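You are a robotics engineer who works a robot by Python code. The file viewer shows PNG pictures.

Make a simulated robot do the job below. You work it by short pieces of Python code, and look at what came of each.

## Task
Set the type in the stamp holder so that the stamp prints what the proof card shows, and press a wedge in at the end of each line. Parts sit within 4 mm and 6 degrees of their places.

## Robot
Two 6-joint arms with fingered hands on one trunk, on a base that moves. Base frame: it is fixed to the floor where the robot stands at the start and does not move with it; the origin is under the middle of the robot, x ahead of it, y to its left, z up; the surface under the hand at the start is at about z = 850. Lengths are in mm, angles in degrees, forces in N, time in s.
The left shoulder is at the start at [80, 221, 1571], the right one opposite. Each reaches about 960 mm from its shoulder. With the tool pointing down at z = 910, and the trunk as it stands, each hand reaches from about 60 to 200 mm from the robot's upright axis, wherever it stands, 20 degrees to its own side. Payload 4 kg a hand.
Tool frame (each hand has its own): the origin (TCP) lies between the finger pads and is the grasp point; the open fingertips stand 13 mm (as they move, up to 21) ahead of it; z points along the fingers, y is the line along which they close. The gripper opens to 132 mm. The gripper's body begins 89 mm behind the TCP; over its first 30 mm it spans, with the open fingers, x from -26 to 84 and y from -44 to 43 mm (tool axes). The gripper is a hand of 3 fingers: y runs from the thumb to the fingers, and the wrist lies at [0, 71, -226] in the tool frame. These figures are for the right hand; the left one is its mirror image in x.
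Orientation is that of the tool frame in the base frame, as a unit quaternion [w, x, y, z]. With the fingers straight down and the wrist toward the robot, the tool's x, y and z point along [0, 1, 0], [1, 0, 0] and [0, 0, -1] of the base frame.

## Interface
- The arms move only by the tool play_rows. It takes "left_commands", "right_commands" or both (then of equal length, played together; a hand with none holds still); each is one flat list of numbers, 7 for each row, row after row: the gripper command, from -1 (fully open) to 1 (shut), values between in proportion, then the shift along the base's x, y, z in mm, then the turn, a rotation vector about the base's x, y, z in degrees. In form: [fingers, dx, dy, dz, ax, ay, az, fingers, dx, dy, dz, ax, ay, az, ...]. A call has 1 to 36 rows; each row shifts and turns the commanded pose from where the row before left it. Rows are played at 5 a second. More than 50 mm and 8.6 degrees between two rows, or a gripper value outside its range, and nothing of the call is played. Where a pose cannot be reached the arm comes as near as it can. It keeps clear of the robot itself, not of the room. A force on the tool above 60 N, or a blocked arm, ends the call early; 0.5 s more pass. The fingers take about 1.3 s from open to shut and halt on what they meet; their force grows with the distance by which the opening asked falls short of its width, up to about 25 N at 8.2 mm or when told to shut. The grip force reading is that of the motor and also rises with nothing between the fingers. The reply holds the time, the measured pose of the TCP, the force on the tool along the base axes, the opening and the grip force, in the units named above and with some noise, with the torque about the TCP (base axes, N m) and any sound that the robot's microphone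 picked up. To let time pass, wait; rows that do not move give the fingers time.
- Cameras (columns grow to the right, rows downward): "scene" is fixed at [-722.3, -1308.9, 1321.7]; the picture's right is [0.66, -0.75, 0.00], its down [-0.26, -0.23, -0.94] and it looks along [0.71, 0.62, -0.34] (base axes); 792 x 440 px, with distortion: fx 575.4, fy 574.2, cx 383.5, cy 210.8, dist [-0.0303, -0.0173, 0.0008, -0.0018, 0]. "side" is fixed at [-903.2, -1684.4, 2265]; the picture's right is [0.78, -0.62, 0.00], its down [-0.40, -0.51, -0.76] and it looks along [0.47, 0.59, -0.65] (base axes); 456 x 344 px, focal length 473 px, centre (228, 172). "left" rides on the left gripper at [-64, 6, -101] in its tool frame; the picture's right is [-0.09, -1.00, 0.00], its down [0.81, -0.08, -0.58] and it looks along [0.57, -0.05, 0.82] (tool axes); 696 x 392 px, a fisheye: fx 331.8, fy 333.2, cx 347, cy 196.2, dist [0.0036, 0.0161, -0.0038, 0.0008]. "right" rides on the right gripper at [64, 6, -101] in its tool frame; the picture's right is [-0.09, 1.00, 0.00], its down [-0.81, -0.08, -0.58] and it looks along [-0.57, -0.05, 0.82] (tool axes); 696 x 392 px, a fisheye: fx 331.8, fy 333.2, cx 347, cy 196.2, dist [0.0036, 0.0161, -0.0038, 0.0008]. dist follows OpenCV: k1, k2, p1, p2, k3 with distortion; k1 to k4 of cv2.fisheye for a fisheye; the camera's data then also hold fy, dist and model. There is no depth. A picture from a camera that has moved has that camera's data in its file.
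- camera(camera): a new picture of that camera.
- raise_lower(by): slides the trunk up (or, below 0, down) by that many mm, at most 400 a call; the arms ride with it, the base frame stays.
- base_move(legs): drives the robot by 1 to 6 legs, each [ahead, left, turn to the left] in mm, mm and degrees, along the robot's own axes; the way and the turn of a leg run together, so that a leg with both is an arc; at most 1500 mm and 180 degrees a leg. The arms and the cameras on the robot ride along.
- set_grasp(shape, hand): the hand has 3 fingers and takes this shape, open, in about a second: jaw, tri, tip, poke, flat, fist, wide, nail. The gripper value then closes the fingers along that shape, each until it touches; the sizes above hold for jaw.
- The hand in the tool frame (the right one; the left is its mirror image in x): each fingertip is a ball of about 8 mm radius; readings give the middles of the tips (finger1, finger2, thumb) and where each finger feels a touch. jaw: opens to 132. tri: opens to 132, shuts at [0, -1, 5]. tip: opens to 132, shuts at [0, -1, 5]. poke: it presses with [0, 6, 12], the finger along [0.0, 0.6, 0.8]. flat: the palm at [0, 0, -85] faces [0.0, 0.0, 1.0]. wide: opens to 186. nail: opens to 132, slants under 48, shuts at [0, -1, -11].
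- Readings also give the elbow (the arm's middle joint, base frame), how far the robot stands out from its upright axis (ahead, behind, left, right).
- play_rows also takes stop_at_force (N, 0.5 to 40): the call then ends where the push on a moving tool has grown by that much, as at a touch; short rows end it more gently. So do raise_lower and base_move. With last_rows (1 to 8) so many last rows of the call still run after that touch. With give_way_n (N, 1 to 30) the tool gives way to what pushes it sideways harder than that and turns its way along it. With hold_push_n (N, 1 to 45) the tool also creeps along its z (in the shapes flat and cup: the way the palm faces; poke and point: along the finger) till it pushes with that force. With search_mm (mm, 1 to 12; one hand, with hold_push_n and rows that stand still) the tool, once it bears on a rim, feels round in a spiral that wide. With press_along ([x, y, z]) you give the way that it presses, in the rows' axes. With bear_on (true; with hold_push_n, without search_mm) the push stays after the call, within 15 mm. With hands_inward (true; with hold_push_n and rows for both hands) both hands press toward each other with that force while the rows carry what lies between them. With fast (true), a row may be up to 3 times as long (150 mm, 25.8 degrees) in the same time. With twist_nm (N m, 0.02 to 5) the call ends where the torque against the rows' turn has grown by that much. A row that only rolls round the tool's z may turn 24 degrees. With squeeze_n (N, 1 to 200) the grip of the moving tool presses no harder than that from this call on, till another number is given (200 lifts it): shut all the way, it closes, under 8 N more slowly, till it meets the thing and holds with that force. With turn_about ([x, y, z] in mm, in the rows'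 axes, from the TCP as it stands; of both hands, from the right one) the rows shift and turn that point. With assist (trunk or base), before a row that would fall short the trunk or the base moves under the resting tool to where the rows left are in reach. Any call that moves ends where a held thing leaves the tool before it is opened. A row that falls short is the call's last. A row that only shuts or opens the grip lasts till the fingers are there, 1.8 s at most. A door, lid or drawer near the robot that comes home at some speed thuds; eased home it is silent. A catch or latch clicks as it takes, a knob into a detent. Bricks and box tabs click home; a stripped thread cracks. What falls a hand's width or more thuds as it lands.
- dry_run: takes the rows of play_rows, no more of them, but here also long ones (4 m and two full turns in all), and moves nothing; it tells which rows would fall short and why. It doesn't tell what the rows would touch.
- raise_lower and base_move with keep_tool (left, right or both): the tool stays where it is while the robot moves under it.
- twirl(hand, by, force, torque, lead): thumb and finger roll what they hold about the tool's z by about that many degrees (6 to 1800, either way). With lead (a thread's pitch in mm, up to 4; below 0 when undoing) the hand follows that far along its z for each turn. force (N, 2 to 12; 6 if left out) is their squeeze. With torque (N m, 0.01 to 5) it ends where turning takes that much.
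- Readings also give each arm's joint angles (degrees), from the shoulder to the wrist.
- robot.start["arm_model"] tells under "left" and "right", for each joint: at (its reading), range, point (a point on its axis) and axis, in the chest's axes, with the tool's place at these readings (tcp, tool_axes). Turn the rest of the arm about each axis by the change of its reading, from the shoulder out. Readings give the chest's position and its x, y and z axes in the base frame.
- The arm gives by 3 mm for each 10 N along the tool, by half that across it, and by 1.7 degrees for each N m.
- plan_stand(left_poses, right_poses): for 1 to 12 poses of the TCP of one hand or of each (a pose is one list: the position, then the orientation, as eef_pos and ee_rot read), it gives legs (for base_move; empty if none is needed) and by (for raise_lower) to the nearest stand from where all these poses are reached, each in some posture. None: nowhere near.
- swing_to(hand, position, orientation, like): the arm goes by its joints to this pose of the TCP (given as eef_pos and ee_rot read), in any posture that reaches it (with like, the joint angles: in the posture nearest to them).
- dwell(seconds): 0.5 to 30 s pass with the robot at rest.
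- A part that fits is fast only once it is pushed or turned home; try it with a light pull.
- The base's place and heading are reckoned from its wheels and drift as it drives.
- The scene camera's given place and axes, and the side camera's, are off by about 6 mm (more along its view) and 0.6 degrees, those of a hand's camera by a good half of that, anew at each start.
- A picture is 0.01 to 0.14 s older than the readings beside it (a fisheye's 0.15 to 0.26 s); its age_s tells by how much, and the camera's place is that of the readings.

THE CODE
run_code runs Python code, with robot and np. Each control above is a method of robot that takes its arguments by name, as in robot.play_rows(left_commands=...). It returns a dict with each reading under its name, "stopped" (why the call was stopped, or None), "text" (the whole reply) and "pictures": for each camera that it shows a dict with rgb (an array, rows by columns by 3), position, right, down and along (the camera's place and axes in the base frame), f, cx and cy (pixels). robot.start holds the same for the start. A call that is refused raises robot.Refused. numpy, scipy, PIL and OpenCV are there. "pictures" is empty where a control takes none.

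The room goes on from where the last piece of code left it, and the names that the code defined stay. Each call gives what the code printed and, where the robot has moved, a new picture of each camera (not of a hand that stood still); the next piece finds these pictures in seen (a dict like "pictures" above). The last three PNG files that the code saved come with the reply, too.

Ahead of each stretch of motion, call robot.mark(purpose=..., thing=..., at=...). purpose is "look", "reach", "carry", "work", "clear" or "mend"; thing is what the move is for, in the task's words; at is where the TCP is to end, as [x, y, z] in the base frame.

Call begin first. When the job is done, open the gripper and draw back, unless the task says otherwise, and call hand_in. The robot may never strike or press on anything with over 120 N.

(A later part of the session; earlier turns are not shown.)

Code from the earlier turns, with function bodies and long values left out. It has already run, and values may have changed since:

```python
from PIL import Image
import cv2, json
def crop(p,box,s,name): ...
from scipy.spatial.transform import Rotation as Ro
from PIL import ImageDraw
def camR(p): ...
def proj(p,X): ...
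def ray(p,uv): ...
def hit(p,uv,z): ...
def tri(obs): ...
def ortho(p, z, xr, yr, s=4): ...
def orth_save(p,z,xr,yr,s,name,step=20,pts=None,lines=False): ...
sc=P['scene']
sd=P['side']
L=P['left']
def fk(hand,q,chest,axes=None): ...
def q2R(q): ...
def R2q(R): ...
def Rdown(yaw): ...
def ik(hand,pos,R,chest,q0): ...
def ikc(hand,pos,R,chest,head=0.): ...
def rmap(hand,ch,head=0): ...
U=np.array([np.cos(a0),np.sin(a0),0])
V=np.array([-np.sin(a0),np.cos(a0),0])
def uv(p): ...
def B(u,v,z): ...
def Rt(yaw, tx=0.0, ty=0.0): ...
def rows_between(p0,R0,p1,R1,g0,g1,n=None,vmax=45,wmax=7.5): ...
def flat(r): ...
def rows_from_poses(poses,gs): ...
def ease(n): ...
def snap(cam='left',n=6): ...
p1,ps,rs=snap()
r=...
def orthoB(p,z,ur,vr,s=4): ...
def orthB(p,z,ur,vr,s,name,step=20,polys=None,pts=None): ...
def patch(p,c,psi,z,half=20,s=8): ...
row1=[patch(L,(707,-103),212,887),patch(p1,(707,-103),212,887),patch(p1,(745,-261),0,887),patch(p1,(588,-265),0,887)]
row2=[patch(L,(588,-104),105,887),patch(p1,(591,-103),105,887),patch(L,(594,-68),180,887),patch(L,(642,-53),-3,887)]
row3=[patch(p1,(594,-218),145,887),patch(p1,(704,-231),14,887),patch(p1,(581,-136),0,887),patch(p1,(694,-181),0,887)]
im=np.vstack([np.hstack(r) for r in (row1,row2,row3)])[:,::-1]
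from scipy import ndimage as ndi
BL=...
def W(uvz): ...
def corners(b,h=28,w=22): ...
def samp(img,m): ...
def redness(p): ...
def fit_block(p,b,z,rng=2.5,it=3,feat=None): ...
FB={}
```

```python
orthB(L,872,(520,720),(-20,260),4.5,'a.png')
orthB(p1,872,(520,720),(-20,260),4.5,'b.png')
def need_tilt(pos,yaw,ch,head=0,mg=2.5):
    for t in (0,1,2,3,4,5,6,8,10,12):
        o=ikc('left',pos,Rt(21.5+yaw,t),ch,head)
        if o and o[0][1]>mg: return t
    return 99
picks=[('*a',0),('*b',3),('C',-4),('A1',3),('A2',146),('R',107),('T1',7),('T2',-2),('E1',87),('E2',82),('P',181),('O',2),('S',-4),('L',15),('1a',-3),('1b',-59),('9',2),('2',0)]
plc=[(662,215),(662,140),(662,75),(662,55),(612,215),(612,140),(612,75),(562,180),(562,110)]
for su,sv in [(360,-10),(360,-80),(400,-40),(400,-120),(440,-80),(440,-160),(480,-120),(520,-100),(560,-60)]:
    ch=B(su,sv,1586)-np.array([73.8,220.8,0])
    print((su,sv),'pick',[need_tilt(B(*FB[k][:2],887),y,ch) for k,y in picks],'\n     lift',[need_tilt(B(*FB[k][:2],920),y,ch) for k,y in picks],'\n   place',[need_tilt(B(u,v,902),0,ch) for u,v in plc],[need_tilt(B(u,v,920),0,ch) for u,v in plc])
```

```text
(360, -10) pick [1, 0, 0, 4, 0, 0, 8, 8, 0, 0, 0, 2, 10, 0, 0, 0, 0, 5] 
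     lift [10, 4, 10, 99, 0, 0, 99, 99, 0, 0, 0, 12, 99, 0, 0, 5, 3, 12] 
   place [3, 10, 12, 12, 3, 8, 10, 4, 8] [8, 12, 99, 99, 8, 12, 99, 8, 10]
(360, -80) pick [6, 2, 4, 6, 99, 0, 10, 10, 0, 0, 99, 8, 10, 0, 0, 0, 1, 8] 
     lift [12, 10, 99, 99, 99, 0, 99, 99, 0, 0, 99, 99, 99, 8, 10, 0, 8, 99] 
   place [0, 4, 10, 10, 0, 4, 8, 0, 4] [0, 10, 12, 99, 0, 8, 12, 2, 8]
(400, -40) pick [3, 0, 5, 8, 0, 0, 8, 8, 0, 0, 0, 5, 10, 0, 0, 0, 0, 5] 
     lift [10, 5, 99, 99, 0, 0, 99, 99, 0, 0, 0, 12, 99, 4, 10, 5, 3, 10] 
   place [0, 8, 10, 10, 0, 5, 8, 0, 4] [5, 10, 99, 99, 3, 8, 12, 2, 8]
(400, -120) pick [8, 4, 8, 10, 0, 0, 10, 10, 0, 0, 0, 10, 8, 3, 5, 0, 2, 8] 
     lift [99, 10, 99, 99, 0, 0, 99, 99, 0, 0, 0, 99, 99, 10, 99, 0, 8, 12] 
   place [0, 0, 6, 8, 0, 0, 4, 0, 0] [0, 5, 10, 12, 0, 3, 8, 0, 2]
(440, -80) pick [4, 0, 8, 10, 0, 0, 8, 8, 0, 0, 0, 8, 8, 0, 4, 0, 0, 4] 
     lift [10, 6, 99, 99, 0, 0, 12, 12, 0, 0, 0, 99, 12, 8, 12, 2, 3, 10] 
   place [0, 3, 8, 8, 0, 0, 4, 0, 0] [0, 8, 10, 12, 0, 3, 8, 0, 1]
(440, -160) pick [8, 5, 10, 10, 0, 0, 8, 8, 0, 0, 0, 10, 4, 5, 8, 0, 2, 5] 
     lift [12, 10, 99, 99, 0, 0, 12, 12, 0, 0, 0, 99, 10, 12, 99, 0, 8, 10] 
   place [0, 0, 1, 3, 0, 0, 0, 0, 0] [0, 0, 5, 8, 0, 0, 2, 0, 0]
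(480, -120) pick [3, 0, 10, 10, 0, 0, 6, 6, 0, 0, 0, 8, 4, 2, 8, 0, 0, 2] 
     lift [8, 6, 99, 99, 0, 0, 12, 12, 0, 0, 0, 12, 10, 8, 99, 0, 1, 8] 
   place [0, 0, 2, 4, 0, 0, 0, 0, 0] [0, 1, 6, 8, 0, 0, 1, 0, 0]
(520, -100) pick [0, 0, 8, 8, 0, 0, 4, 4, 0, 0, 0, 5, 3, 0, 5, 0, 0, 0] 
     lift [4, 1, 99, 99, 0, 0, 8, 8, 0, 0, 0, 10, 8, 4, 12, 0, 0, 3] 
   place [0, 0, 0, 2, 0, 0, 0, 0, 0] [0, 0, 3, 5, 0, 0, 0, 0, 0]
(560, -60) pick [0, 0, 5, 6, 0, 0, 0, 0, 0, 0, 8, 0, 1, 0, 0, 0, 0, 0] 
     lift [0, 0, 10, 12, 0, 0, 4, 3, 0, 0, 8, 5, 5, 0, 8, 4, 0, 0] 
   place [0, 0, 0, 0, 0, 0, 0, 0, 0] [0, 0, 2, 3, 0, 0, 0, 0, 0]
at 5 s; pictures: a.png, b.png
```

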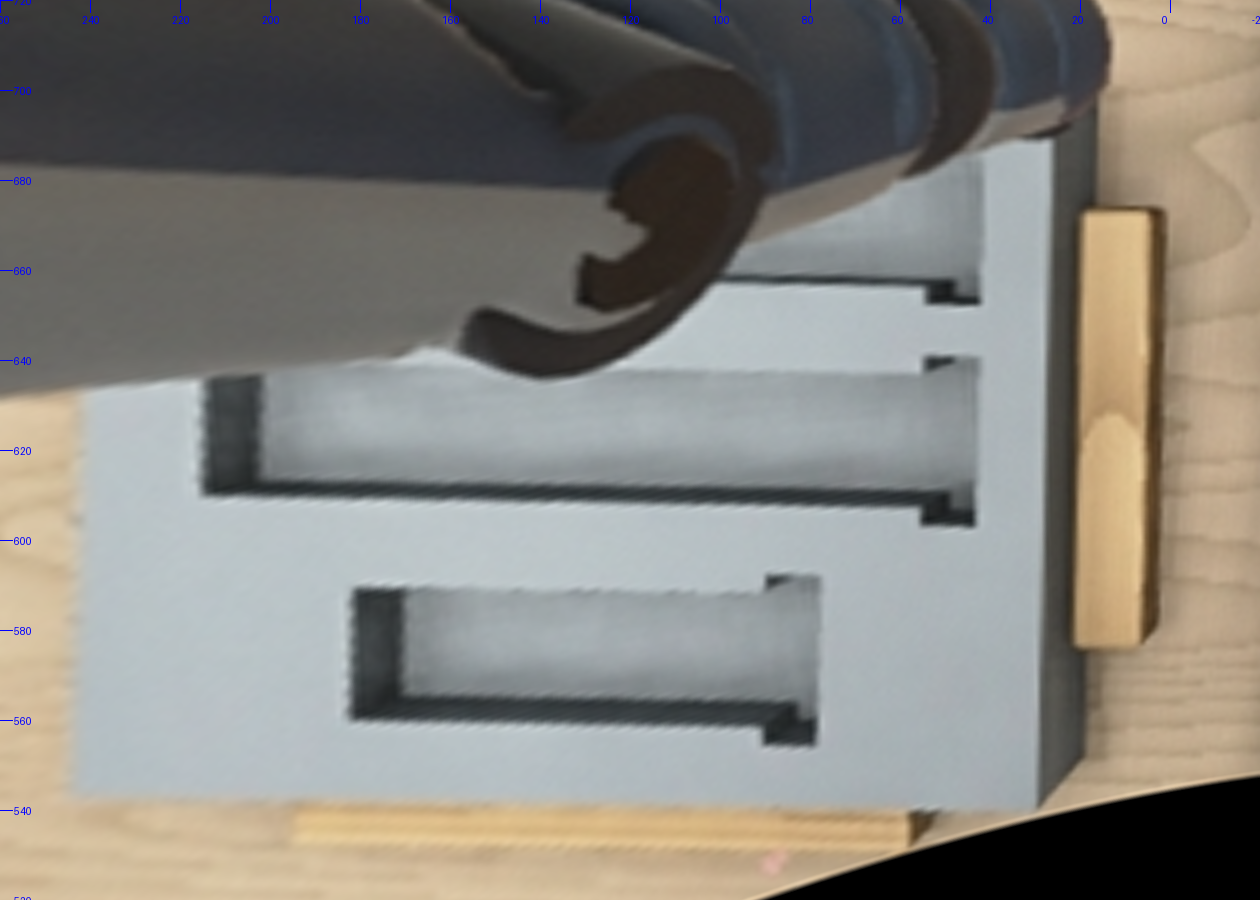

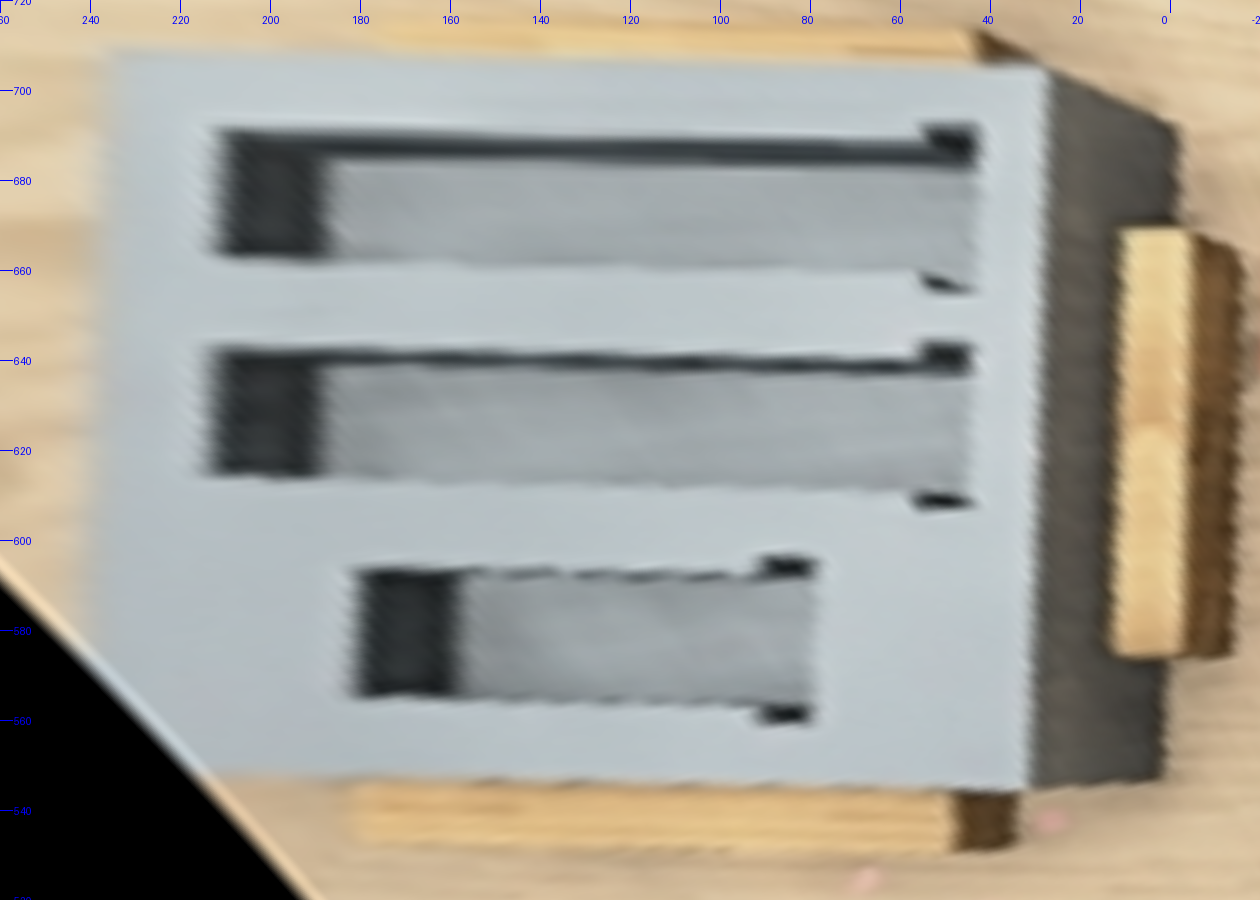

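```python
print('table corner',uv(tri([(sc,(250,301)),(sd,(190,241))])[0]))
zc=tri([(sc,(250,301)),(sd,(190,241))])[0][2]
print('table edge',uv(hit(sc,(790,400),zc)),uv(hit(sd,(400,341),zc)))
for a,b in [((546,139),(361,130)),((582,143),(378,137)),((600,146),(391,137)),((546,176),(360,141))]:
    X,e=tri([(sc,a),(sd,b)]); print('cube',uv(X),e)
picks=[('*a',179),('*b',183),('C',176),('A1',183),('A2',146),('R',-73),('T1',187),('T2',178),('E1',-93),('E2',-99),('P',181),('O',182),('S',176),('L',195),('1a',177),('1b',-59),('9',182),('2',180)]
plc=[(675,203,180),(675,137,180),(675,68,180),(675,49,180),(625,181,180),(625,49,180),(575,170,180),(575,84,180),(625,70,0),(625,160,0),(675,113,0),(625,203,-90),(675,180,-90),(575,148,-90)]
def mg(pos,yaw,ch,head=0):
    o=ikc('left',pos,Rt(21.5+yaw),ch,head); return int(o[0][1]) if o else -99
for su,sv,cz in [(350,-335,1470),(350,-360,1450),(380,-345,1480),(400,-345,1490),(420,-340,1510),(400,-370,1470)]:
    ch=B(su,sv,cz)-np.array([73.8,220.8,0])
    print((su,sv,cz),ch.round(),'\n  pick',[min(mg(B(*FB[k][:2],z),y,ch) for z in(885,925)) for k,y in picks],'\n  place',[min(mg(B(u,v,z),y,ch) for z in (883,920)) for u,v,y in plc])
```

```text
table corner [-494.8 -508.1  894.7]
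table edge [ -493.9 -1216.2   894.7] [ -507.9 -1312.9   894.7]
cube [ 437.2 -860.3  967.3] [array([2.9, 1. ]), array([-1.5, -0.9])]
cube [ 418.3 -950.7  969.3] [array([1.5, 0.6]), array([-0.8, -0.5])]
cube [ 474.3 -998.8  952.1] [array([1.8, 0.7]), array([-0.9, -0.6])]
cube [ 524.9 -857.6  840.1] [array([0.2, 0.1]), array([-0.1, -0.1])]
(350, -335, 1470) [ 375. -404. 1470.] 
  pick [21, 6, 22, 25, 22, 22, 31, 29, 19, 29, 28, 19, 33, -6, 9, 9, 14, 23] 
  place [20, 23, 27, 29, 17, 23, 12, 15, -5, 5, 1, 25, 31, 23]
(350, -360, 1450) [ 384. -427. 1450.] 
  pick [21, 11, 24, 27, 18, 22, 32, 29, 18, 28, 26, 22, 29, -1, 12, 9, 13, 23] 
  place [13, 22, 26, 27, 16, 22, 11, 14, -5, 7, 2, 24, 30, 20]
(380, -345, 1480) [ 406. -403. 1480.] 
  pick [22, 12, 26, 29, 22, 27, 32, 29, 21, 29, 23, 25, 28, -1, 12, 12, 15, 24] 
  place [17, 20, 24, 25, 13, 19, 9, 11, -2, 7, 2, 22, 28, 19]
(400, -345, 1490) [ 425. -395. 1490.] 
  pick [22, 16, 29, 32, 21, 29, 31, 29, 22, 28, 19, 28, 25, 0, 14, 14, 16, 23] 
  place [15, 18, 21, 22, 11, 16, 6, 9, -1, 9, 3, 20, 26, 17]
(420, -340, 1510) [ 442. -383. 1510.] 
  pick [23, 19, 31, 35, 22, 30, 28, 30, 25, 29, 16, 30, 23, 1, 16, 16, 18, 19] 
  place [14, 16, 19, 20, 9, 14, 4, 6, 1, 11, 5, 18, 25, 15]
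(400, -370, 1470) [ 434. -418. 1470.] 
  pick [20, 17, 31, 33, 15, 28, 28, 28, 22, 26, 18, 28, 23, 4, 18, 13, 13, 20] 
  place [12, 17, 20, 21, 11, 15, 6, 8, -1, 9, 4, 19, 25, 15]
at 5 s; pictures: none, as the robot has not moved
```

```python
HEAD=12.
def chest_for(su,sv,cz,head): return B(su,sv,cz)-Ro.from_euler('z',head,degrees=True).apply([73.8,220.8,0])
chF=chest_for(390,-345,1485,HEAD); print(chF)
picks=[('L',-75),('O',-88),('1b',-59),('*a',179),('*b',183),('C',176),('A1',183),('A2',146),('R',-73),('T1',187),('T2',178),('E1',177),('E2',171),('P',181),('S',176),('1a',177),('9',182),('2',180)]
print('pick',[min(mg(B(*FB[k][:2],z),y,chF,HEAD) for z in(885,925)) for k,y in picks])
print('place',[[mg(B(u,v,z),y,chF,HEAD) for z in (883,900,920)] for u,v,y in plc])
for (u,v,z,y,t) in [(600,-150,1010,-60,10),(600,-150,1030,-60,15),(610,-130,1030,-70,10),(600,-170,1030,-60,10),(620,-150,1040,-55,15)]:
    o=[]
    for s in np.linspace(0,1,6):
        c=np.array([3+(chF[0]-3)*s,chF[1]*s,1570]); r_=ikc('left',B(u,v,z),Rt(21.5+y,t),c,HEAD*s); o.append(int(r_[0][1]) if r_ else -99)
    print((u,v,z,y,t),o)
qc=np.array([68,-15,0,123,0,-100,0.])
p,R,pts=fk('right',qc,np.zeros(3),np.eye(3)); Rh=Ro.from_euler('z',HEAD,degrees=True)
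for nm,x in [('tcp',p),('f',p+R@[0,82,13]),('th',p+R@[0,-84,13]),('cam',p+R@[90,0,-101]),('elbow',pts[3])]: print(nm,x.round(),uv(Rh.apply(x)+chF))
```

```text
[ 463.02538313 -409.37745556 1485.        ]
pick [10, 24, 13, 22, 14, 27, 30, 22, 28, 31, 29, 20, 27, 31, 31, 13, 15, 24]
place [[18, 24, 28], [31, 31, 31], [34, 34, 34], [36, 36, 35], [24, 24, 24], [30, 30, 30], [20, 20, 20], [22, 22, 22], [3, 0, -1], [15, 11, 8], [9, 6, 3], [26, 24, 23], [33, 31, 29], [20, 19, 18]]
(600, -150, 1010, -60, 10) [-2, -10, -11, -5, 4, 16]
(600, -150, 1030, -60, 15) [-4, -10, -10, -5, 3, 13]
(610, -130, 1030, -70, 10) [-3, -9, -9, -2, 8, 18]
(600, -170, 1030, -60, 10) [-4, -13, -15, -10, 0, 12]
(620, -150, 1040, -55, 15) [-4, -12, -13, -9, 0, 8]
tcp [ 224. -589. -505.] [  405.  -1168.4   980.1]
f [ 248. -649. -453.] [  418.7 -1231.4  1032.4]
th [ 207. -546. -576.] [  395.2 -1123.1   908.9]
cam [ 280. -486. -437.] [  476.3 -1075.6  1047.9]
elbow [  53. -165. -372.] [ 305.4 -721.9 1113.3]
at 5 s; pictures: none, as the robot has not moved
```

```python
res=[]
for u in (580,620,660):
 for v in (-200,-150,-100):
  for z in (990,1010):
   for y in (-60,-75,-90,-105):
    for t in (10,20,30):
     for ty in (0,-15,15):
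      o=[]
      for s in np.linspace(0,1,6):
        c=np.array([3+(chF[0]-3)*s,chF[1]*s,1570]); r_=ikc('left',B(u,v,z),Rt(21.5+y,t,ty),c,HEAD*s); o.append(int(r_[0][1]) if r_ else -99)
      r_=ikc('left',B(u,v,z),Rt(21.5+y,t,ty),chF,HEAD); o.append(int(r_[0][1]) if r_ else -99)
      if min(o)>=4: res.append((t+abs(ty)+abs(y+75)*.3,(u,v,z,y,t,ty),o))
res.sort(key=lambda a:a[0])
for a in res[:25]: print(a)
```

```text
(14.5, (620, -150, 990, -90, 10, 0), [11, 4, 4, 11, 21, 31, 18])
(14.5, (620, -100, 990, -90, 10, 0), [9, 5, 8, 15, 26, 34, 21])
(14.5, (660, -150, 990, -90, 10, 0), [9, 7, 7, 11, 20, 30, 16])
(14.5, (660, -150, 1010, -90, 10, 0), [14, 4, 4, 8, 17, 27, 13])
(14.5, (660, -100, 990, -90, 10, 0), [14, 8, 9, 15, 24, 32, 19])
(14.5, (660, -100, 1010, -90, 10, 0), [11, 5, 6, 12, 21, 29, 16])
(19.0, (580, -200, 990, -105, 10, 0), [14, 6, 7, 13, 25, 23, 10])
(19.0, (580, -200, 1010, -105, 10, 0), [10, 4, 4, 10, 21, 20, 7])
(19.0, (580, -150, 990, -105, 10, 0), [11, 7, 10, 18, 25, 25, 14])
(19.0, (580, -150, 1010, -105, 10, 0), [8, 5, 7, 16, 22, 23, 11])
(19.0, (580, -100, 990, -105, 10, 0), [11, 9, 14, 24, 27, 17, 14])
(19.0, (580, -100, 1010, -105, 10, 0), [8, 6, 11, 21, 24, 17, 13])
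(19.0, (620, -200, 990, -105, 10, 0), [14, 10, 9, 14, 24, 27, 14])
(19.0, (620, -200, 1010, -105, 10, 0), [17, 7, 6, 11, 21, 24, 12])
(19.0, (620, -150, 990, -105, 10, 0), [16, 10, 12, 18, 29, 30, 18])
(19.0, (620, -150, 1010, -105, 10, 0), [13, 7, 9, 15, 26, 27, 15])
(19.0, (620, -100, 990, -105, 10, 0), [15, 12, 15, 23, 32, 23, 19])
(19.0, (620, -100, 1010, -105, 10, 0), [12, 9, 12, 20, 29, 22, 18])
(19.0, (660, -150, 990, -105, 10, 0), [14, 14, 14, 19, 27, 34, 22])
(19.0, (660, -150, 1010, -105, 10, 0), [19, 11, 11, 16, 24, 31, 19])
(19.0, (660, -100, 990, -105, 10, 0), [20, 15, 16, 23, 31, 27, 23])
(19.0, (660, -100, 1010, -105, 10, 0), [17, 12, 14, 20, 28, 26, 21])
(20.0, (620, -100, 990, -75, 20, 0), [8, 4, 6, 11, 19, 24, 11])
(20.0, (660, -200, 990, -75, 20, 0), [7, 7, 4, 6, 12, 19, 5])
(20.0, (660, -150, 990, -75, 20, 0), [15, 6, 5, 8, 15, 21, 7])
at 5 s; pictures: none, as the robot has not moved
```

```python
ST={'r':r if 'left_eef_pos' in r else None}
LOG=[]
def upd(r):
    ST['r']=r; LOG.append({k:v for k,v in r.items() if k not in('pictures','text')}); return r
def cur():
    r=ST['r']; return np.array(r['left_eef_pos'],float),q2R(r['left_ee_rot'])
def chest():
    r=ST['r']; return np.array(r['chest position'],float), r['robot x, y, heading'][2]
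def ypt(R):
    # bench yaw, tilt x, tilt y  (R = Rt(21.5+yaw,tx,ty))
    a=Ro.from_matrix(Rdown(21.5).T@R).as_euler('ZXY',degrees=True); return np.array([-a[0],-a[1],a[2]])
def RB(y,tx=0,ty=0): return Rt(21.5+y,tx,ty)
def gw(w): return float(np.clip(1-w/66.,-1,1))
def margin(p,R):
    c,h=chest(); o=ikc('left',p,R,c,h); return o[0][1] if o else -99
def retime(poses,gs,vmax=44,wmax=7.8,n=None,ramp=2.0):
    # poses dense -> rows with eased ends
    d=[max(np.linalg.norm(poses[i+1][0]-poses[i][0])/vmax,np.degrees(Ro.from_matrix(poses[i+1][1]@poses[i][1].T).magnitude())/wmax,1e-6) for i in range(len(poses)-1)]
    cum=np.r_[0,np.cumsum(d)]; T=cum[-1]
    if n is None:
        n=1
        while True:
            w=np.minimum(1,np.minimum((np.arange(n)+.75)/ramp,(n-.25-np.arange(n))/ramp))
            if w.sum()>=T: break
            n+=1
    w=np.minimum(1,np.minimum((np.arange(n)+.75)/ramp,(n-.25-np.arange(n))/ramp)); s=np.r_[0,np.cumsum(w)]/w.sum()*T
    out=[];g=[]
    for x in s:
        i=min(np.searchsorted(cum,x,side='right')-1,len(d)-1); f=(x-cum[i])/d[i]
        dR=Ro.from_matrix(poses[i+1][1]@poses[i][1].T).as_rotvec()
        out.append((poses[i][0]+f*(poses[i+1][0]-poses[i][0]),Ro.from_rotvec(dR*f).as_matrix()@poses[i][1])); g.append(gs[i]+f*(gs[i+1]-gs[i]))
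    return out,g
def brief(r):
    p=np.array(r['left_eef_pos']); f=np.array(r['left_contact_force'])
    print('t',r['time'],'stop',r['stopped'],'uvz',uv(p),'ypt',ypt(q2R(r['left_ee_rot'])).round(2),'F',uv(f),'w',r['left_grip_width'],'gf',r['left_grasp_force'],'tips',r['left_fingertips'],'q',r['left_joint angles'])
    for ln in r['text'].split('\n'):
        if any(k in ln.lower() for k in('sound','heard','touch','short','click','thud','felt')): print('   |',ln)
print(r.keys())
```

```text
dict_keys(['stopped', 'text', 'taken', 'pictures'])
at 5 s; pictures: none, as the robot has not moved
```

```python
ST['r']={'left_eef_pos':[635.2,19.2,997.0],'left_ee_rot':[0.108,0.553,0.811,0.158],'chest position':[3.0,-1.5,1570.4],'robot x, y, heading':[0.9,-2.0,0.2]}
VIEWS={'L0':L,'p1':p1}
p0,R0=cur(); y0=ypt(R0); print(y0)
pT=B(650,-130,1000); yT=np.array([-90,12,0.])
ss=np.linspace(0,1,61); poses=[]
for s in ss:
    y=y0+(yT-y0)*s; y[1]+=9*np.sin(np.pi*s); poses.append((p0+(pT-p0)*s,RB(*y)))
poses[0]=(p0,R0)
print([int(margin(*q)) for q in poses[::5]])
ps_,g_=retime(poses,list(np.linspace(-1,gw(40),61)))
rl=rows_from_poses(ps_,g_); n=len(rl)
qa=np.array([28.3,-15.2,0,123.2,0,-100.1,-0.3]); qc=np.array([70,-15,0,125,0,-100,0.])
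rr=rows_from_poses([fk('right',qa+(qc-qa)*s,np.array([3,-1.5,1570.4]))[:2] for s in ease(n)],[-1]*(n+1))
t=robot.dry_run(left_commands=flat(rl),right_commands=flat(rr))['text']; print(n,t)
if t.startswith('every row'):
    robot.mark(purpose='reach',thing='type L',at=pT.round().tolist())
    r=upd(robot.play_rows(left_commands=flat(rl),right_commands=flat(rr))); print(r['text'])
    VIEWS['p2']=snap()[0]
```

```text
[-0.07297992 22.06539791 -0.02645651]
[13, 11, 10, 10, 9, 9, 9, 8, 8, 9, 10, 11, 13]
14 every row is in reach
left fingertips at the last pose, as now bent (base frame): [[669.0, 45.0, 1009.0], [691.0, 54.0, 1009.0], [626.0, 185.0, 979.0]]
right fingertips at the last pose, as now bent (base frame): [[247.0, -642.0, 1134.0], [225.0, -650.0, 1134.0], [203.0, -555.0, 1020.0]]
time: 8.2
left_eef_pos: [651.1, 117.6, 999.6]
left_ee_rot: [0.104, 0.977, 0.187, 0.02]
left_contact_force: [0.4, 0.9, -0.3]
left_moment: [0.0, 0.02, 0.02]
left_grip_width: 39.8
left_grasp_force: 0.1
left_shape: tip
left_fingertips: [[-11.7, 27.5, 5.0], [12.6, 27.4, 5.0], [-1.5, -25.7, 3.1]]
left_joint angles: [-12.0, 35.8, 0.0, 51.6, -23.5, -102.5, -58.3]
left_elbow: [326.5, 170.5, 1288.2]
right_eef_pos: [217.9, -597.4, 1080.0]
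right_ee_rot: [0.413, 0.894, 0.156, 0.073]
right_contact_force: [-0.3, -0.1, 0.0]
right_moment: [-0.01, 0.02, -0.02]
right_grip_width: 132.0
right_grasp_force: 0.1
right_shape: jaw
right_fingertips: [[11.8, 74.0, 4.2], [-12.6, 73.6, 4.7], [-0.1, -74.8, 3.8]]
right_joint angles: [70.3, -15.1, 0.0, 125.3, 0.3, -100.4, -0.1]
right_elbow: [56.0, -163.6, 1198.3]
left joints allow a turn about the tool's z of: [110.0, -230.0]
right joints allow a turn about the tool's z of: [170.0, -110.0]
trunk travel left (down, up): [-824.0, 16.0]
robot x, y, heading: [0.9, -2.0, 0.2]
stands out: [712.0, 290.0, 305.0, 663.0]
chest position: [2.9, -1.3, 1570.4]
chest axes: [[1.0, 0.0, -0.002], [0.0, 1.0, 0.0006], [0.002, -0.0006, 1.0]]
at 8 s; pictures: scene, right, left, side
```

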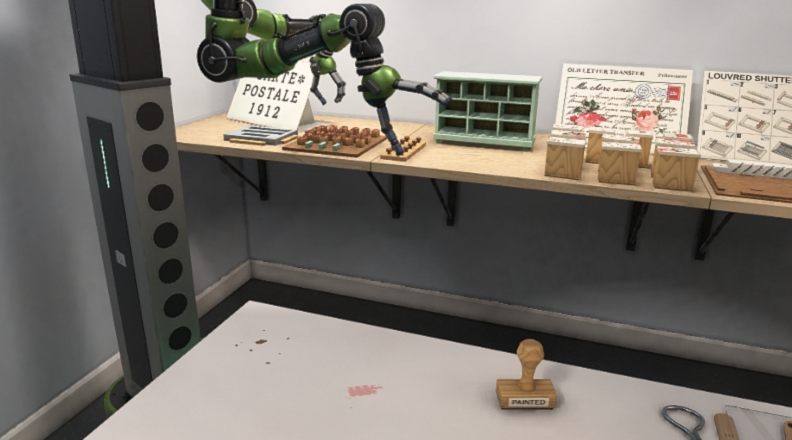

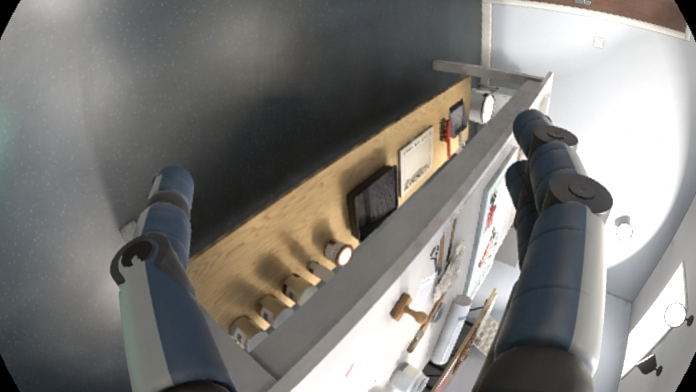

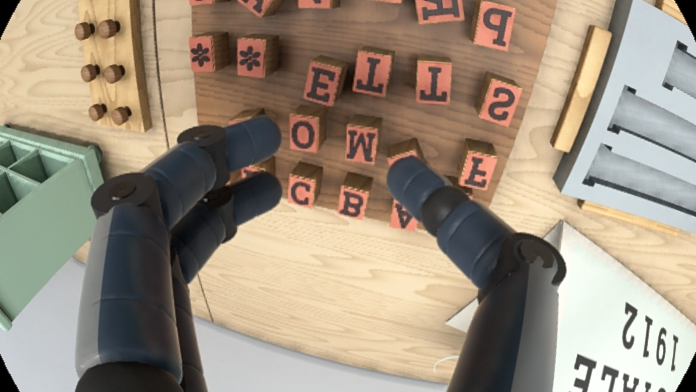

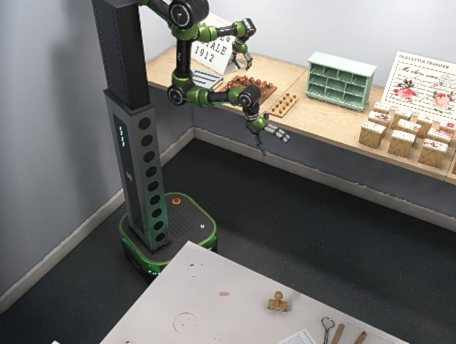

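```python
p2=VIEWS['p2']; pc,Rc=cur()
def toolcam(p,pc,Rc):
    q=dict(p); q['position']=Rc.T@(p['position']-pc)
    for k in('right','down','along'): q[k]=Rc.T@p[k]
    return q
tc=toolcam(p2,pc,Rc); print({k:np.round(tc[k],4) for k in('position','right','down','along')})
def planeview(tc,x,yr=(-100,100),zr=(-100,25),s=5):
    ys=yr[1]-(np.arange(int((yr[1]-yr[0])*s))+.5)/s; zs=zr[0]+(np.arange(int((zr[1]-zr[0])*s))+.5)/s
    Z,Y=np.meshgrid(zs,ys,indexing='ij'); m=proj(tc,np.stack([np.full_like(Y,x),Y,Z],-1)).astype(np.float32)
    im=Image.fromarray(cv2.remap(tc['rgb'],m[...,0],m[...,1],cv2.INTER_CUBIC)); d=ImageDraw.Draw(im)
    for y in range(yr[0],yr[1]+1,10): c=(yr[1]-y)*s; d.line([(c,0),(c,im.height)],fill=(0,255,0) if y%50==0 else (90,160,90)); d.text((c+2,2),str(y),fill=(255,0,0))
    for z in range(-100,21,10): c=(z-zr[0])*s; d.line([(0,c),(im.width,c)],fill=(90,160,90)); d.text((2,c),str(z),fill=(255,0,0))
    return im
planeview(tc,-12).save('a.png'); planeview(tc,0).save('b.png')
print(proj(tc,np.array(r['left_fingertips'])))
crop(p2,(150,80,520,290),3,'c.png')
```

```text
{'position': array([-63.152 ,   6.1945, -99.4363]), 'right': array([-9.360e-02, -9.957e-01,  4.000e-04]), 'down': array([ 0.8134, -0.0767, -0.5766]), 'along': array([ 0.574 , -0.0537,  0.817 ])}
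[[273.13236032 139.13036792]
 [274.93078044 195.6223062 ]
 [417.28449651 178.49828436]]
at 8 s; pictures: a.png, b.png, c.png
```

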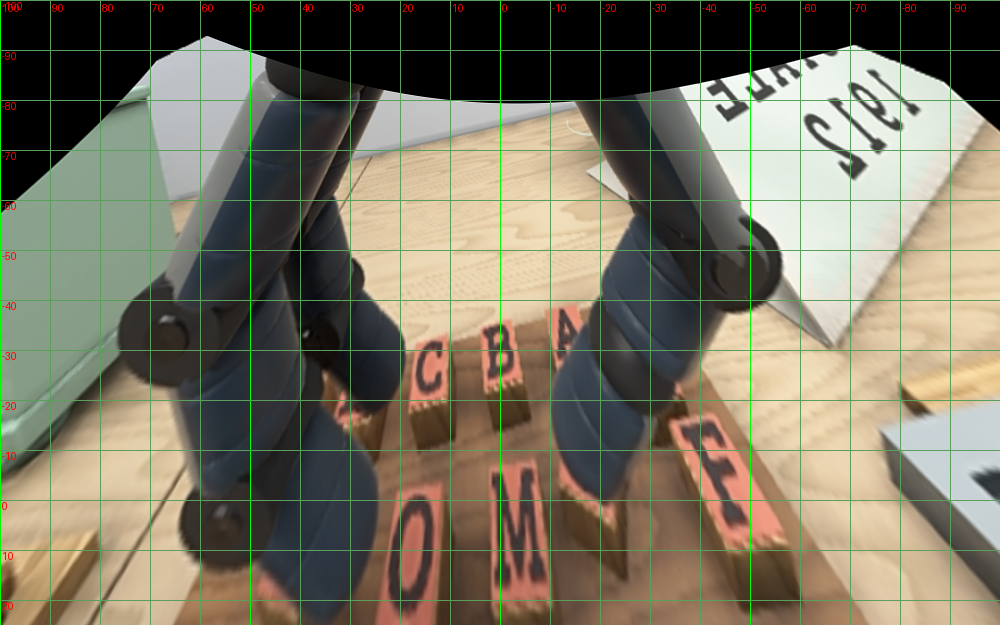

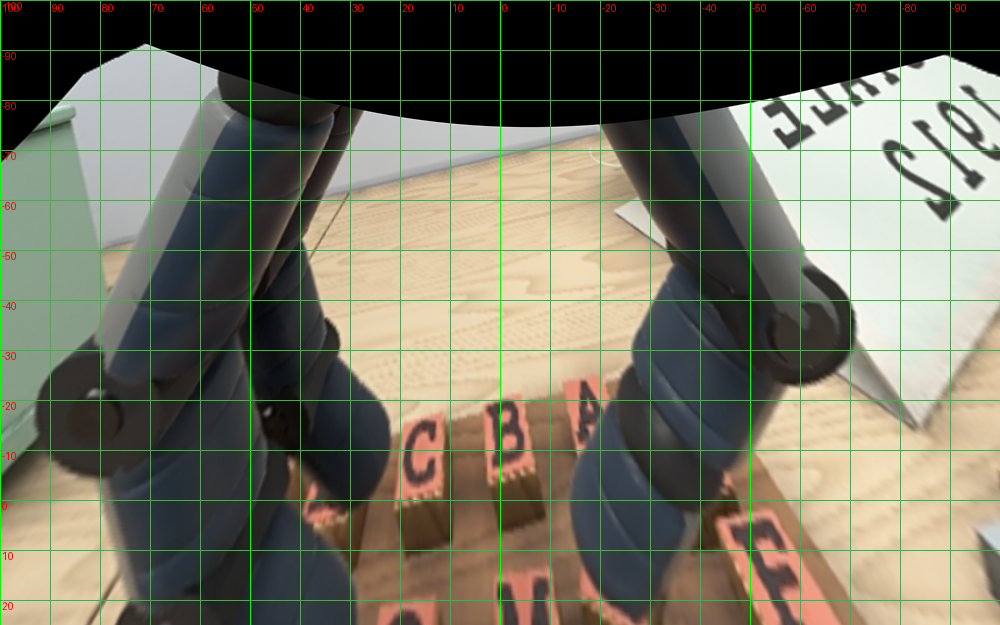

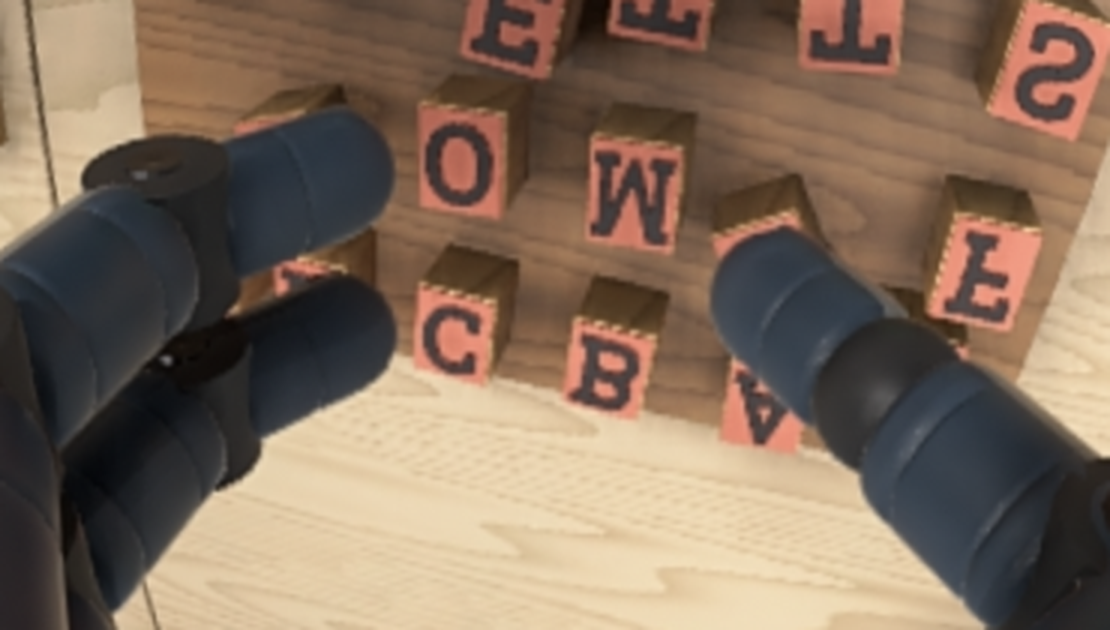

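```python
def box_dist(pts,b,h=28,w=22):
    # pts (n,3): u,v,height above block top
    c,s=np.cos(np.radians(b[2])),np.sin(np.radians(b[2])); d=pts[:,:2]-b[:2]
    a=abs(d@[c,s])-h/2; bb=abs(d@[-s,c])-w/2
    q=np.stack([a,bb,pts[:,2]],1); return np.linalg.norm(np.maximum(q,0),axis=1)+np.minimum(q.max(1),0)
def clear(k,rel,others,c=1.5,d=3.,off=0.,blocks=None,yoff=0):
    blocks=blocks or FB
    b=blocks[k]; yaw=np.radians(b[2]+rel); y=np.array([np.cos(yaw),np.sin(yaw)]); x=np.array([-y[1],y[0]])
    half=14 if rel%180==0 else 11; t=np.linspace(0,24,25); sl=np.radians(37); out=[]
    for sg,xs in ((1,(-12,12)),(-1,(0,))):
        P_=[]
        for x0 in xs:
            yy=sg*(half+8+c+t*np.sin(sl))+yoff; P_.append(np.c_[b[:2]+yy[:,None]*y+(x0+off)*x,-d+t*np.cos(sl)])
        P_=np.vstack(P_); ds=[(box_dist(P_,blocks[o]).min()-8,o) for o in others if o!=k]
        out.append([(o,round(dd,1)) for dd,o in sorted(ds) if dd<1.5])
    return out
need=['*a','*b','C','A1','A2','R','T1','T2','E1','E2','P','O','S','L','1a','1b','9','2']
for k in need:
    print(k,round(FB[k][2]))
    for rel in (180,0,-90,90):
        f,t=clear(k,rel,FB.keys()); print('    rel',rel,'fingers',f,'thumb',t)
```

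```text
*a -1
    rel 180 fingers [('A2', np.float64(-2.0))] thumb []
    rel 0 fingers [] thumb [('A2', np.float64(-2.8))]
    rel -90 fingers [('*b', np.float64(-0.9))] thumb []
    rel 90 fingers [] thumb [('*b', np.float64(-0.2))]
*b 3
    rel 180 fingers [] thumb []
    rel 0 fingers [] thumb []
    rel -90 fingers [] thumb [('*a', np.float64(-0.1))]
    rel 90 fingers [('*a', np.float64(-0.8))] thumb []
C -4
    rel 180 fingers [('O', np.float64(0.8))] thumb []
    rel 0 fingers [] thumb []
    rel -90 fingers [('E1', np.float64(-0.8))] thumb [('B', np.float64(-0.6))]
    rel 90 fingers [('B', np.float64(-0.7))] thumb [('E1', np.float64(-0.6))]
A1 3
    rel 180 fingers [('1b', np.float64(-5.5)), ('U', np.float64(-0.2))] thumb []
    rel 0 fingers [] thumb [('1b', np.float64(-8.2))]
    rel -90 fingers [('B', np.float64(-1.9))] thumb [('U', np.float64(-1.9))]
    rel 90 fingers [('U', np.float64(-9.4))] thumb [('B', np.float64(-0.8))]
A2 146
    rel 180 fingers [('*a', np.float64(-4.2))] thumb []
    rel 0 fingers [('4', np.float64(-5.4))] thumb [('*a', np.float64(1.3))]
    rel -90 fingers [('4', np.float64(-6.2))] thumb []
    rel 90 fingers [] thumb [('4', np.float64(0.9))]
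R 107
    rel 180 fingers [('2', np.float64(-10.9))] thumb [('P', np.float64(-7.8))]
    rel 0 fingers [('P', np.float64(-10.0))] thumb [('2', np.float64(-4.9))]
    rel -90 fingers [('P', np.float64(-1.6))] thumb []
    rel 90 fingers [('2', np.float64(-3.2))] thumb []
T1 8
    rel 180 fingers [] thumb []
    rel 0 fingers [] thumb []
    rel -90 fingers [('T2', np.float64(-4.3))] thumb []
    rel 90 fingers [('S', np.float64(0.4))] thumb [('T2', np.float64(-2.7))]
T2 -2
    rel 180 fingers [] thumb []
    rel 0 fingers [('M', np.float64(1.2))] thumb []
    rel -90 fingers [('E2', np.float64(-8.6))] thumb [('T1', np.float64(-2.7))]
    rel 90 fingers [('T1', np.float64(-4.3))] thumb [('E2', np.float64(-7.8))]
E1 -3
    rel 180 fingers [('L', np.float64(-7.8))] thumb []
    rel 0 fingers [] thumb [('L', np.float64(-5.2))]
    rel -90 fingers [('1a', np.float64(-6.0))] thumb [('C', np.float64(-0.6))]
    rel 90 fingers [('C', np.float64(-0.8))] thumb [('1a', np.float64(-5.9))]
E2 -9
    rel 180 fingers [('T2', np.float64(-1.5))] thumb [('O', np.float64(-7.8))]
    rel 0 fingers [('O', np.float64(-6.5))] thumb []
    rel -90 fingers [] thumb [('T2', np.float64(-6.4))]
    rel 90 fingers [('T2', np.float64(-9.4))] thumb []
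P 181
    rel 180 fingers [('S', np.float64(-1.7))] thumb [('7', np.float64(0.6))]
    rel 0 fingers [('7', np.float64(0.7))] thumb [('S', np.float64(-0.6))]
    rel -90 fingers [] thumb [('R', np.float64(-9.3))]
    rel 90 fingers [('R', np.float64(-7.8))] thumb []
O 2
    rel 180 fingers [('E2', np.float64(-8.4))] thumb []
    rel 0 fingers [('C', np.float64(0.8))] thumb [('E2', np.float64(-6.9))]
    rel -90 fingers [] thumb [('M', np.float64(-0.5))]
    rel 90 fingers [('M', np.float64(-0.6))] thumb []
S -4
    rel 180 fingers [('P', np.float64(-2.3))] thumb []
    rel 0 fingers [('F', np.float64(1.1))] thumb [('P', np.float64(1.0))]
    rel -90 fingers [('T1', np.float64(-0.2))] thumb []
    rel 90 fingers [] thumb []
L 15
    rel 180 fingers [] thumb [('E1', np.float64(-5.5))]
    rel 0 fingers [('E1', np.float64(-7.6))] thumb []
    rel -90 fingers [('1a', np.float64(1.2))] thumb []
    rel 90 fingers [] thumb []
1a -4
    rel 180 fingers [('L', np.float64(1.0))] thumb []
    rel 0 fingers [] thumb []
    rel -90 fingers [] thumb [('E1', np.float64(-5.9))]
    rel 90 fingers [('E1', np.float64(-6.0))] thumb []
1b 31
    rel 180 fingers [('M', np.float64(-6.9))] thumb [('A1', np.float64(-6.0))]
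    rel 0 fingers [('A1', np.float64(-9.9)), ('U', np.float64(-7.4))] thumb []
    rel -90 fingers [('M', np.float64(-7.5)), ('A1', np.float64(-1.1))] thumb []
    rel 90 fingers [] thumb []
9 2
    rel 180 fingers [] thumb []
    rel 0 fingers [] thumb []
    rel -90 fingers [] thumb []
    rel 90 fingers [('A2', np.float64(-1.7))] thumb []
2 0
    rel 180 fingers [] thumb []
    rel 0 fingers [] thumb []
    rel -90 fingers [('4', np.float64(-0.3))] thumb [('R', np.float64(-6.0))]
    rel 90 fingers [('R', np.float64(-9.4))] thumb [('4', np.float64(-0.1))]
at 8 s; pictures: none, as the robot has not moved
```

```python
picks=[('L',-75),('O',-88),('A2',-124),('1b',121),('*a',179),('*b',183),('C',176),('A1',183),('R',-73),('T1',187),('E1',177),('P',181),('S',176),('1a',177),('9',182),('2',180)]
plc=[(625,179,-90),(625,89,-90),(675,111,90),(575,102,90),(625,67,0),(675,203,180),(675,68,180),(625,203,180),(575,170,180),(575,84,180),(675,49,180)]
res=[]
for su in (380,400,420,440,460):
  for sv in (-315,-330,-345,-360):
    for cz in (1490,1505,1520,1535,1550,1570):
      ch=chest_for(su,sv,cz,20)
      pl=[min(mg(B(u,v,z),y,ch,20) for z in (884,902)) for u,v,y in plc]
      if min(pl)<-2: continue
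      pk=[min(mg(B(*FB[k][:2],z),y,ch,20) for z in(886,915)) for k,y in picks]
      res.append((min(pl+pk),(su,sv,cz),pk,pl))
res.sort(key=lambda a:-a[0])
for a in res[:10]: print(a)
```

```text
(0, (440, -315, 1570), [20, 35, 27, 15, 33, 16, 35, 40, 39, 41, 25, 34, 41, 15, 22, 36], [25, 30, 2, 0, 11, 7, 38, 16, 23, 24, 39])
(-1, (460, -315, 1570), [20, 37, 24, 13, 30, 22, 38, 43, 37, 40, 27, 30, 38, 17, 20, 31], [22, 27, 6, -1, 11, 11, 36, 18, 20, 21, 37])
(-2, (400, -315, 1550), [16, 31, 29, 15, 30, 8, 29, 34, 37, 40, 19, 41, 42, 11, 21, 34], [29, 34, 0, -2, 7, 10, 43, 19, 27, 30, 44])
(-2, (460, -345, 1550), [22, 38, 21, 9, 30, 28, 40, 44, 36, 39, 32, 28, 35, 24, 22, 29], [20, 23, -2, -2, 11, 0, 34, 10, 20, 21, 35])
at 8 s; pictures: none, as the robot has not moved
```

```python
def mg(pos,yaw,ch,head=0,tx=3):
    o=ikc('left',pos,Rt(21.5+yaw,tx),ch,head); return int(o[0][1]) if o else -99
for v1b in (102,146):
  plc[3]=(575,v1b,90); res=[]
  for su in (400,420,440,460):
   for sv in (-300,-315,-330,-345):
    for cz in (1520,1535,1550,1570,1584):
      ch=chest_for(su,sv,cz,20)
      pl=[min(mg(B(u,v,z),y,ch,20) for z in (884,902)) for u,v,y in plc]
      if min(pl)<0: continue
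      pk=[min(mg(B(*FB[k][:2],z),y,ch,20) for z in(886,915)) for k,y in picks]
      res.append((min(pl+pk),(su,sv,cz),pk,pl))
  res.sort(key=lambda a:-a[0]); print(v1b)
  for a in res[:7]: print(a)
```

```text
102
(2, (420, -300, 1584), [21, 35, 31, 20, 28, 3, 28, 34, 42, 44, 17, 42, 46, 8, 14, 38], [28, 33, 7, 2, 13, 2, 43, 14, 27, 29, 44])
(1, (440, -300, 1584), [21, 36, 28, 19, 32, 5, 30, 36, 40, 43, 19, 38, 44, 9, 20, 37], [25, 30, 9, 1, 13, 8, 41, 17, 24, 26, 42])
(1, (460, -315, 1584), [24, 39, 26, 17, 32, 18, 36, 41, 40, 43, 25, 32, 40, 15, 22, 34], [21, 25, 9, 2, 15, 1, 37, 11, 22, 23, 38])
(0, (400, -300, 1570), [19, 32, 33, 20, 23, 1, 25, 30, 38, 40, 15, 43, 45, 6, 9, 36], [30, 35, 9, 0, 10, 6, 45, 17, 29, 32, 47])
(0, (420, -300, 1570), [19, 33, 30, 19, 27, 2, 27, 33, 39, 41, 16, 42, 44, 7, 13, 35], [27, 32, 8, 0, 10, 12, 43, 20, 27, 29, 44])
(0, (420, -315, 1570), [21, 35, 31, 18, 32, 9, 30, 35, 40, 43, 20, 40, 43, 11, 23, 36], [26, 31, 6, 1, 12, 0, 42, 13, 26, 29, 43])
(0, (440, -315, 1570), [21, 36, 28, 16, 33, 13, 32, 37, 39, 41, 22, 37, 41, 12, 24, 36], [23, 28, 8, 0, 12, 7, 40, 16, 24, 26, 41])
146
(5, (440, -300, 1584), [21, 36, 28, 19, 32, 5, 30, 36, 40, 43, 19, 38, 44, 9, 20, 37], [25, 30, 9, 6, 13, 8, 41, 17, 24, 26, 42])
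(5, (440, -315, 1570), [21, 36, 28, 16, 33, 13, 32, 37, 39, 41, 22, 37, 41, 12, 24, 36], [23, 28, 8, 5, 12, 7, 40, 16, 24, 26, 41])
(5, (460, -300, 1584), [22, 37, 25, 18, 31, 8, 33, 39, 39, 42, 21, 33, 41, 10, 21, 35], [22, 27, 7, 5, 14, 12, 38, 19, 22, 23, 39])
(4, (460, -315, 1570), [22, 37, 25, 15, 31, 17, 35, 40, 37, 40, 24, 32, 39, 14, 21, 34], [20, 24, 6, 4, 13, 11, 37, 18, 22, 23, 38])
(3, (400, -315, 1550), [18, 31, 29, 16, 27, 6, 27, 31, 37, 40, 17, 41, 42, 9, 17, 34], [27, 32, 7, 3, 8, 8, 44, 19, 28, 31, 45])
(3, (440, -300, 1570), [19, 34, 27, 17, 31, 5, 29, 35, 38, 40, 18, 38, 42, 8, 19, 34], [24, 29, 6, 3, 11, 16, 41, 23, 24, 26, 42])
(3, (440, -330, 1550), [20, 35, 27, 13, 30, 18, 33, 37, 36, 39, 24, 35, 37, 15, 24, 33], [21, 25, 5, 3, 10, 8, 39, 17, 24, 25, 40])
at 8 s; pictures: none, as the robot has not moved
```

```python
HEAD=10.; chF=chest_for(440,-315,1570,HEAD); print(chF)
d=chF[:2]-np.array([2.9,-1.3]); th=np.radians(HEAD-0.2)
leg=Ro.from_euler('z',-(0.2+np.degrees(th)/2),degrees=True).apply([*d,0])[:2]/(np.sin(th/2)/(th/2)); print(leg)
pc,Rc=cur(); o=[]
for s in np.linspace(0.01,1,11):
    dd=Ro.from_euler('z',0.2+np.degrees(th*s)/2,degrees=True).apply([*(leg*s),0])*np.sin(th*s/2)/(th*s/2)
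    q=ikc('left',pc,Rc,np.array([2.9,-1.3,1570.4])+dd,0.2+np.degrees(th*s)); o.append(round(q[0][1]))
print(o)
if min(o)>=3:
    robot.mark(purpose='reach',thing='type L',at=pc.round().tolist())
    r=upd(robot.base_move(legs=[[float(leg[0]),float(leg[1]),HEAD-0.2]],keep_tool='left')); print(r['text'])
    VIEWS['p3']=snap()[0]
```

```text
[ 490.49432179 -362.08178153 1570.        ]
[ 454.14591616 -403.18912317]
[13, 8, 6, 5, 6, 8, 12, 16, 21, 26, 28]
time: 20.9
left_eef_pos: [659.4, 115.4, 1000.8]
left_ee_rot: [0.105, 0.977, 0.182, 0.02]
left_contact_force: [0.2, 0.0, -0.5]
left_moment: [0.0, -0.03, -0.01]
left_grip_width: 38.7
left_grasp_force: 0.1
left_shape: tip
left_fingertips: [[-12.2, 27.8, 5.1], [12.2, 27.6, 6.1], [-0.1, -29.9, 3.6]]
left_joint angles: [50.5, -17.7, 0.0, 119.5, -21.5, -84.1, -129.8]
left_elbow: [495.6, -200.9, 1202.3]
right_eef_pos: [799.8, -919.4, 1080.5]
right_ee_rot: [0.407, 0.878, 0.229, 0.107]
right_contact_force: [-1.0, -0.2, 0.0]
right_moment: [0.0, 0.01, -0.01]
right_grip_width: 132.0
right_grasp_force: 0.0
right_shape: jaw
right_fingertips: [[11.8, 74.0, 4.2], [-12.6, 73.6, 4.7], [-0.1, -74.8, 3.8]]
right_joint angles: [70.0, -15.0, 0.0, 125.2, 0.2, -100.4, 0.1]
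right_elbow: [572.7, -515.3, 1198.5]
trunk travel left (down, up): [-823.0, 17.0]
robot x, y, heading: [490.4, -365.9, 9.3]
stands out: [307.0, 290.0, 523.0, 662.0]
chest position: [490.2, -365.0, 1571.4]
chest axes: [[0.9871, 0.16, -0.0004], [-0.16, 0.9871, -0.0001], [0.0004, 0.0002, 1.0]]
at 21 s; pictures: scene, right, left, side
```

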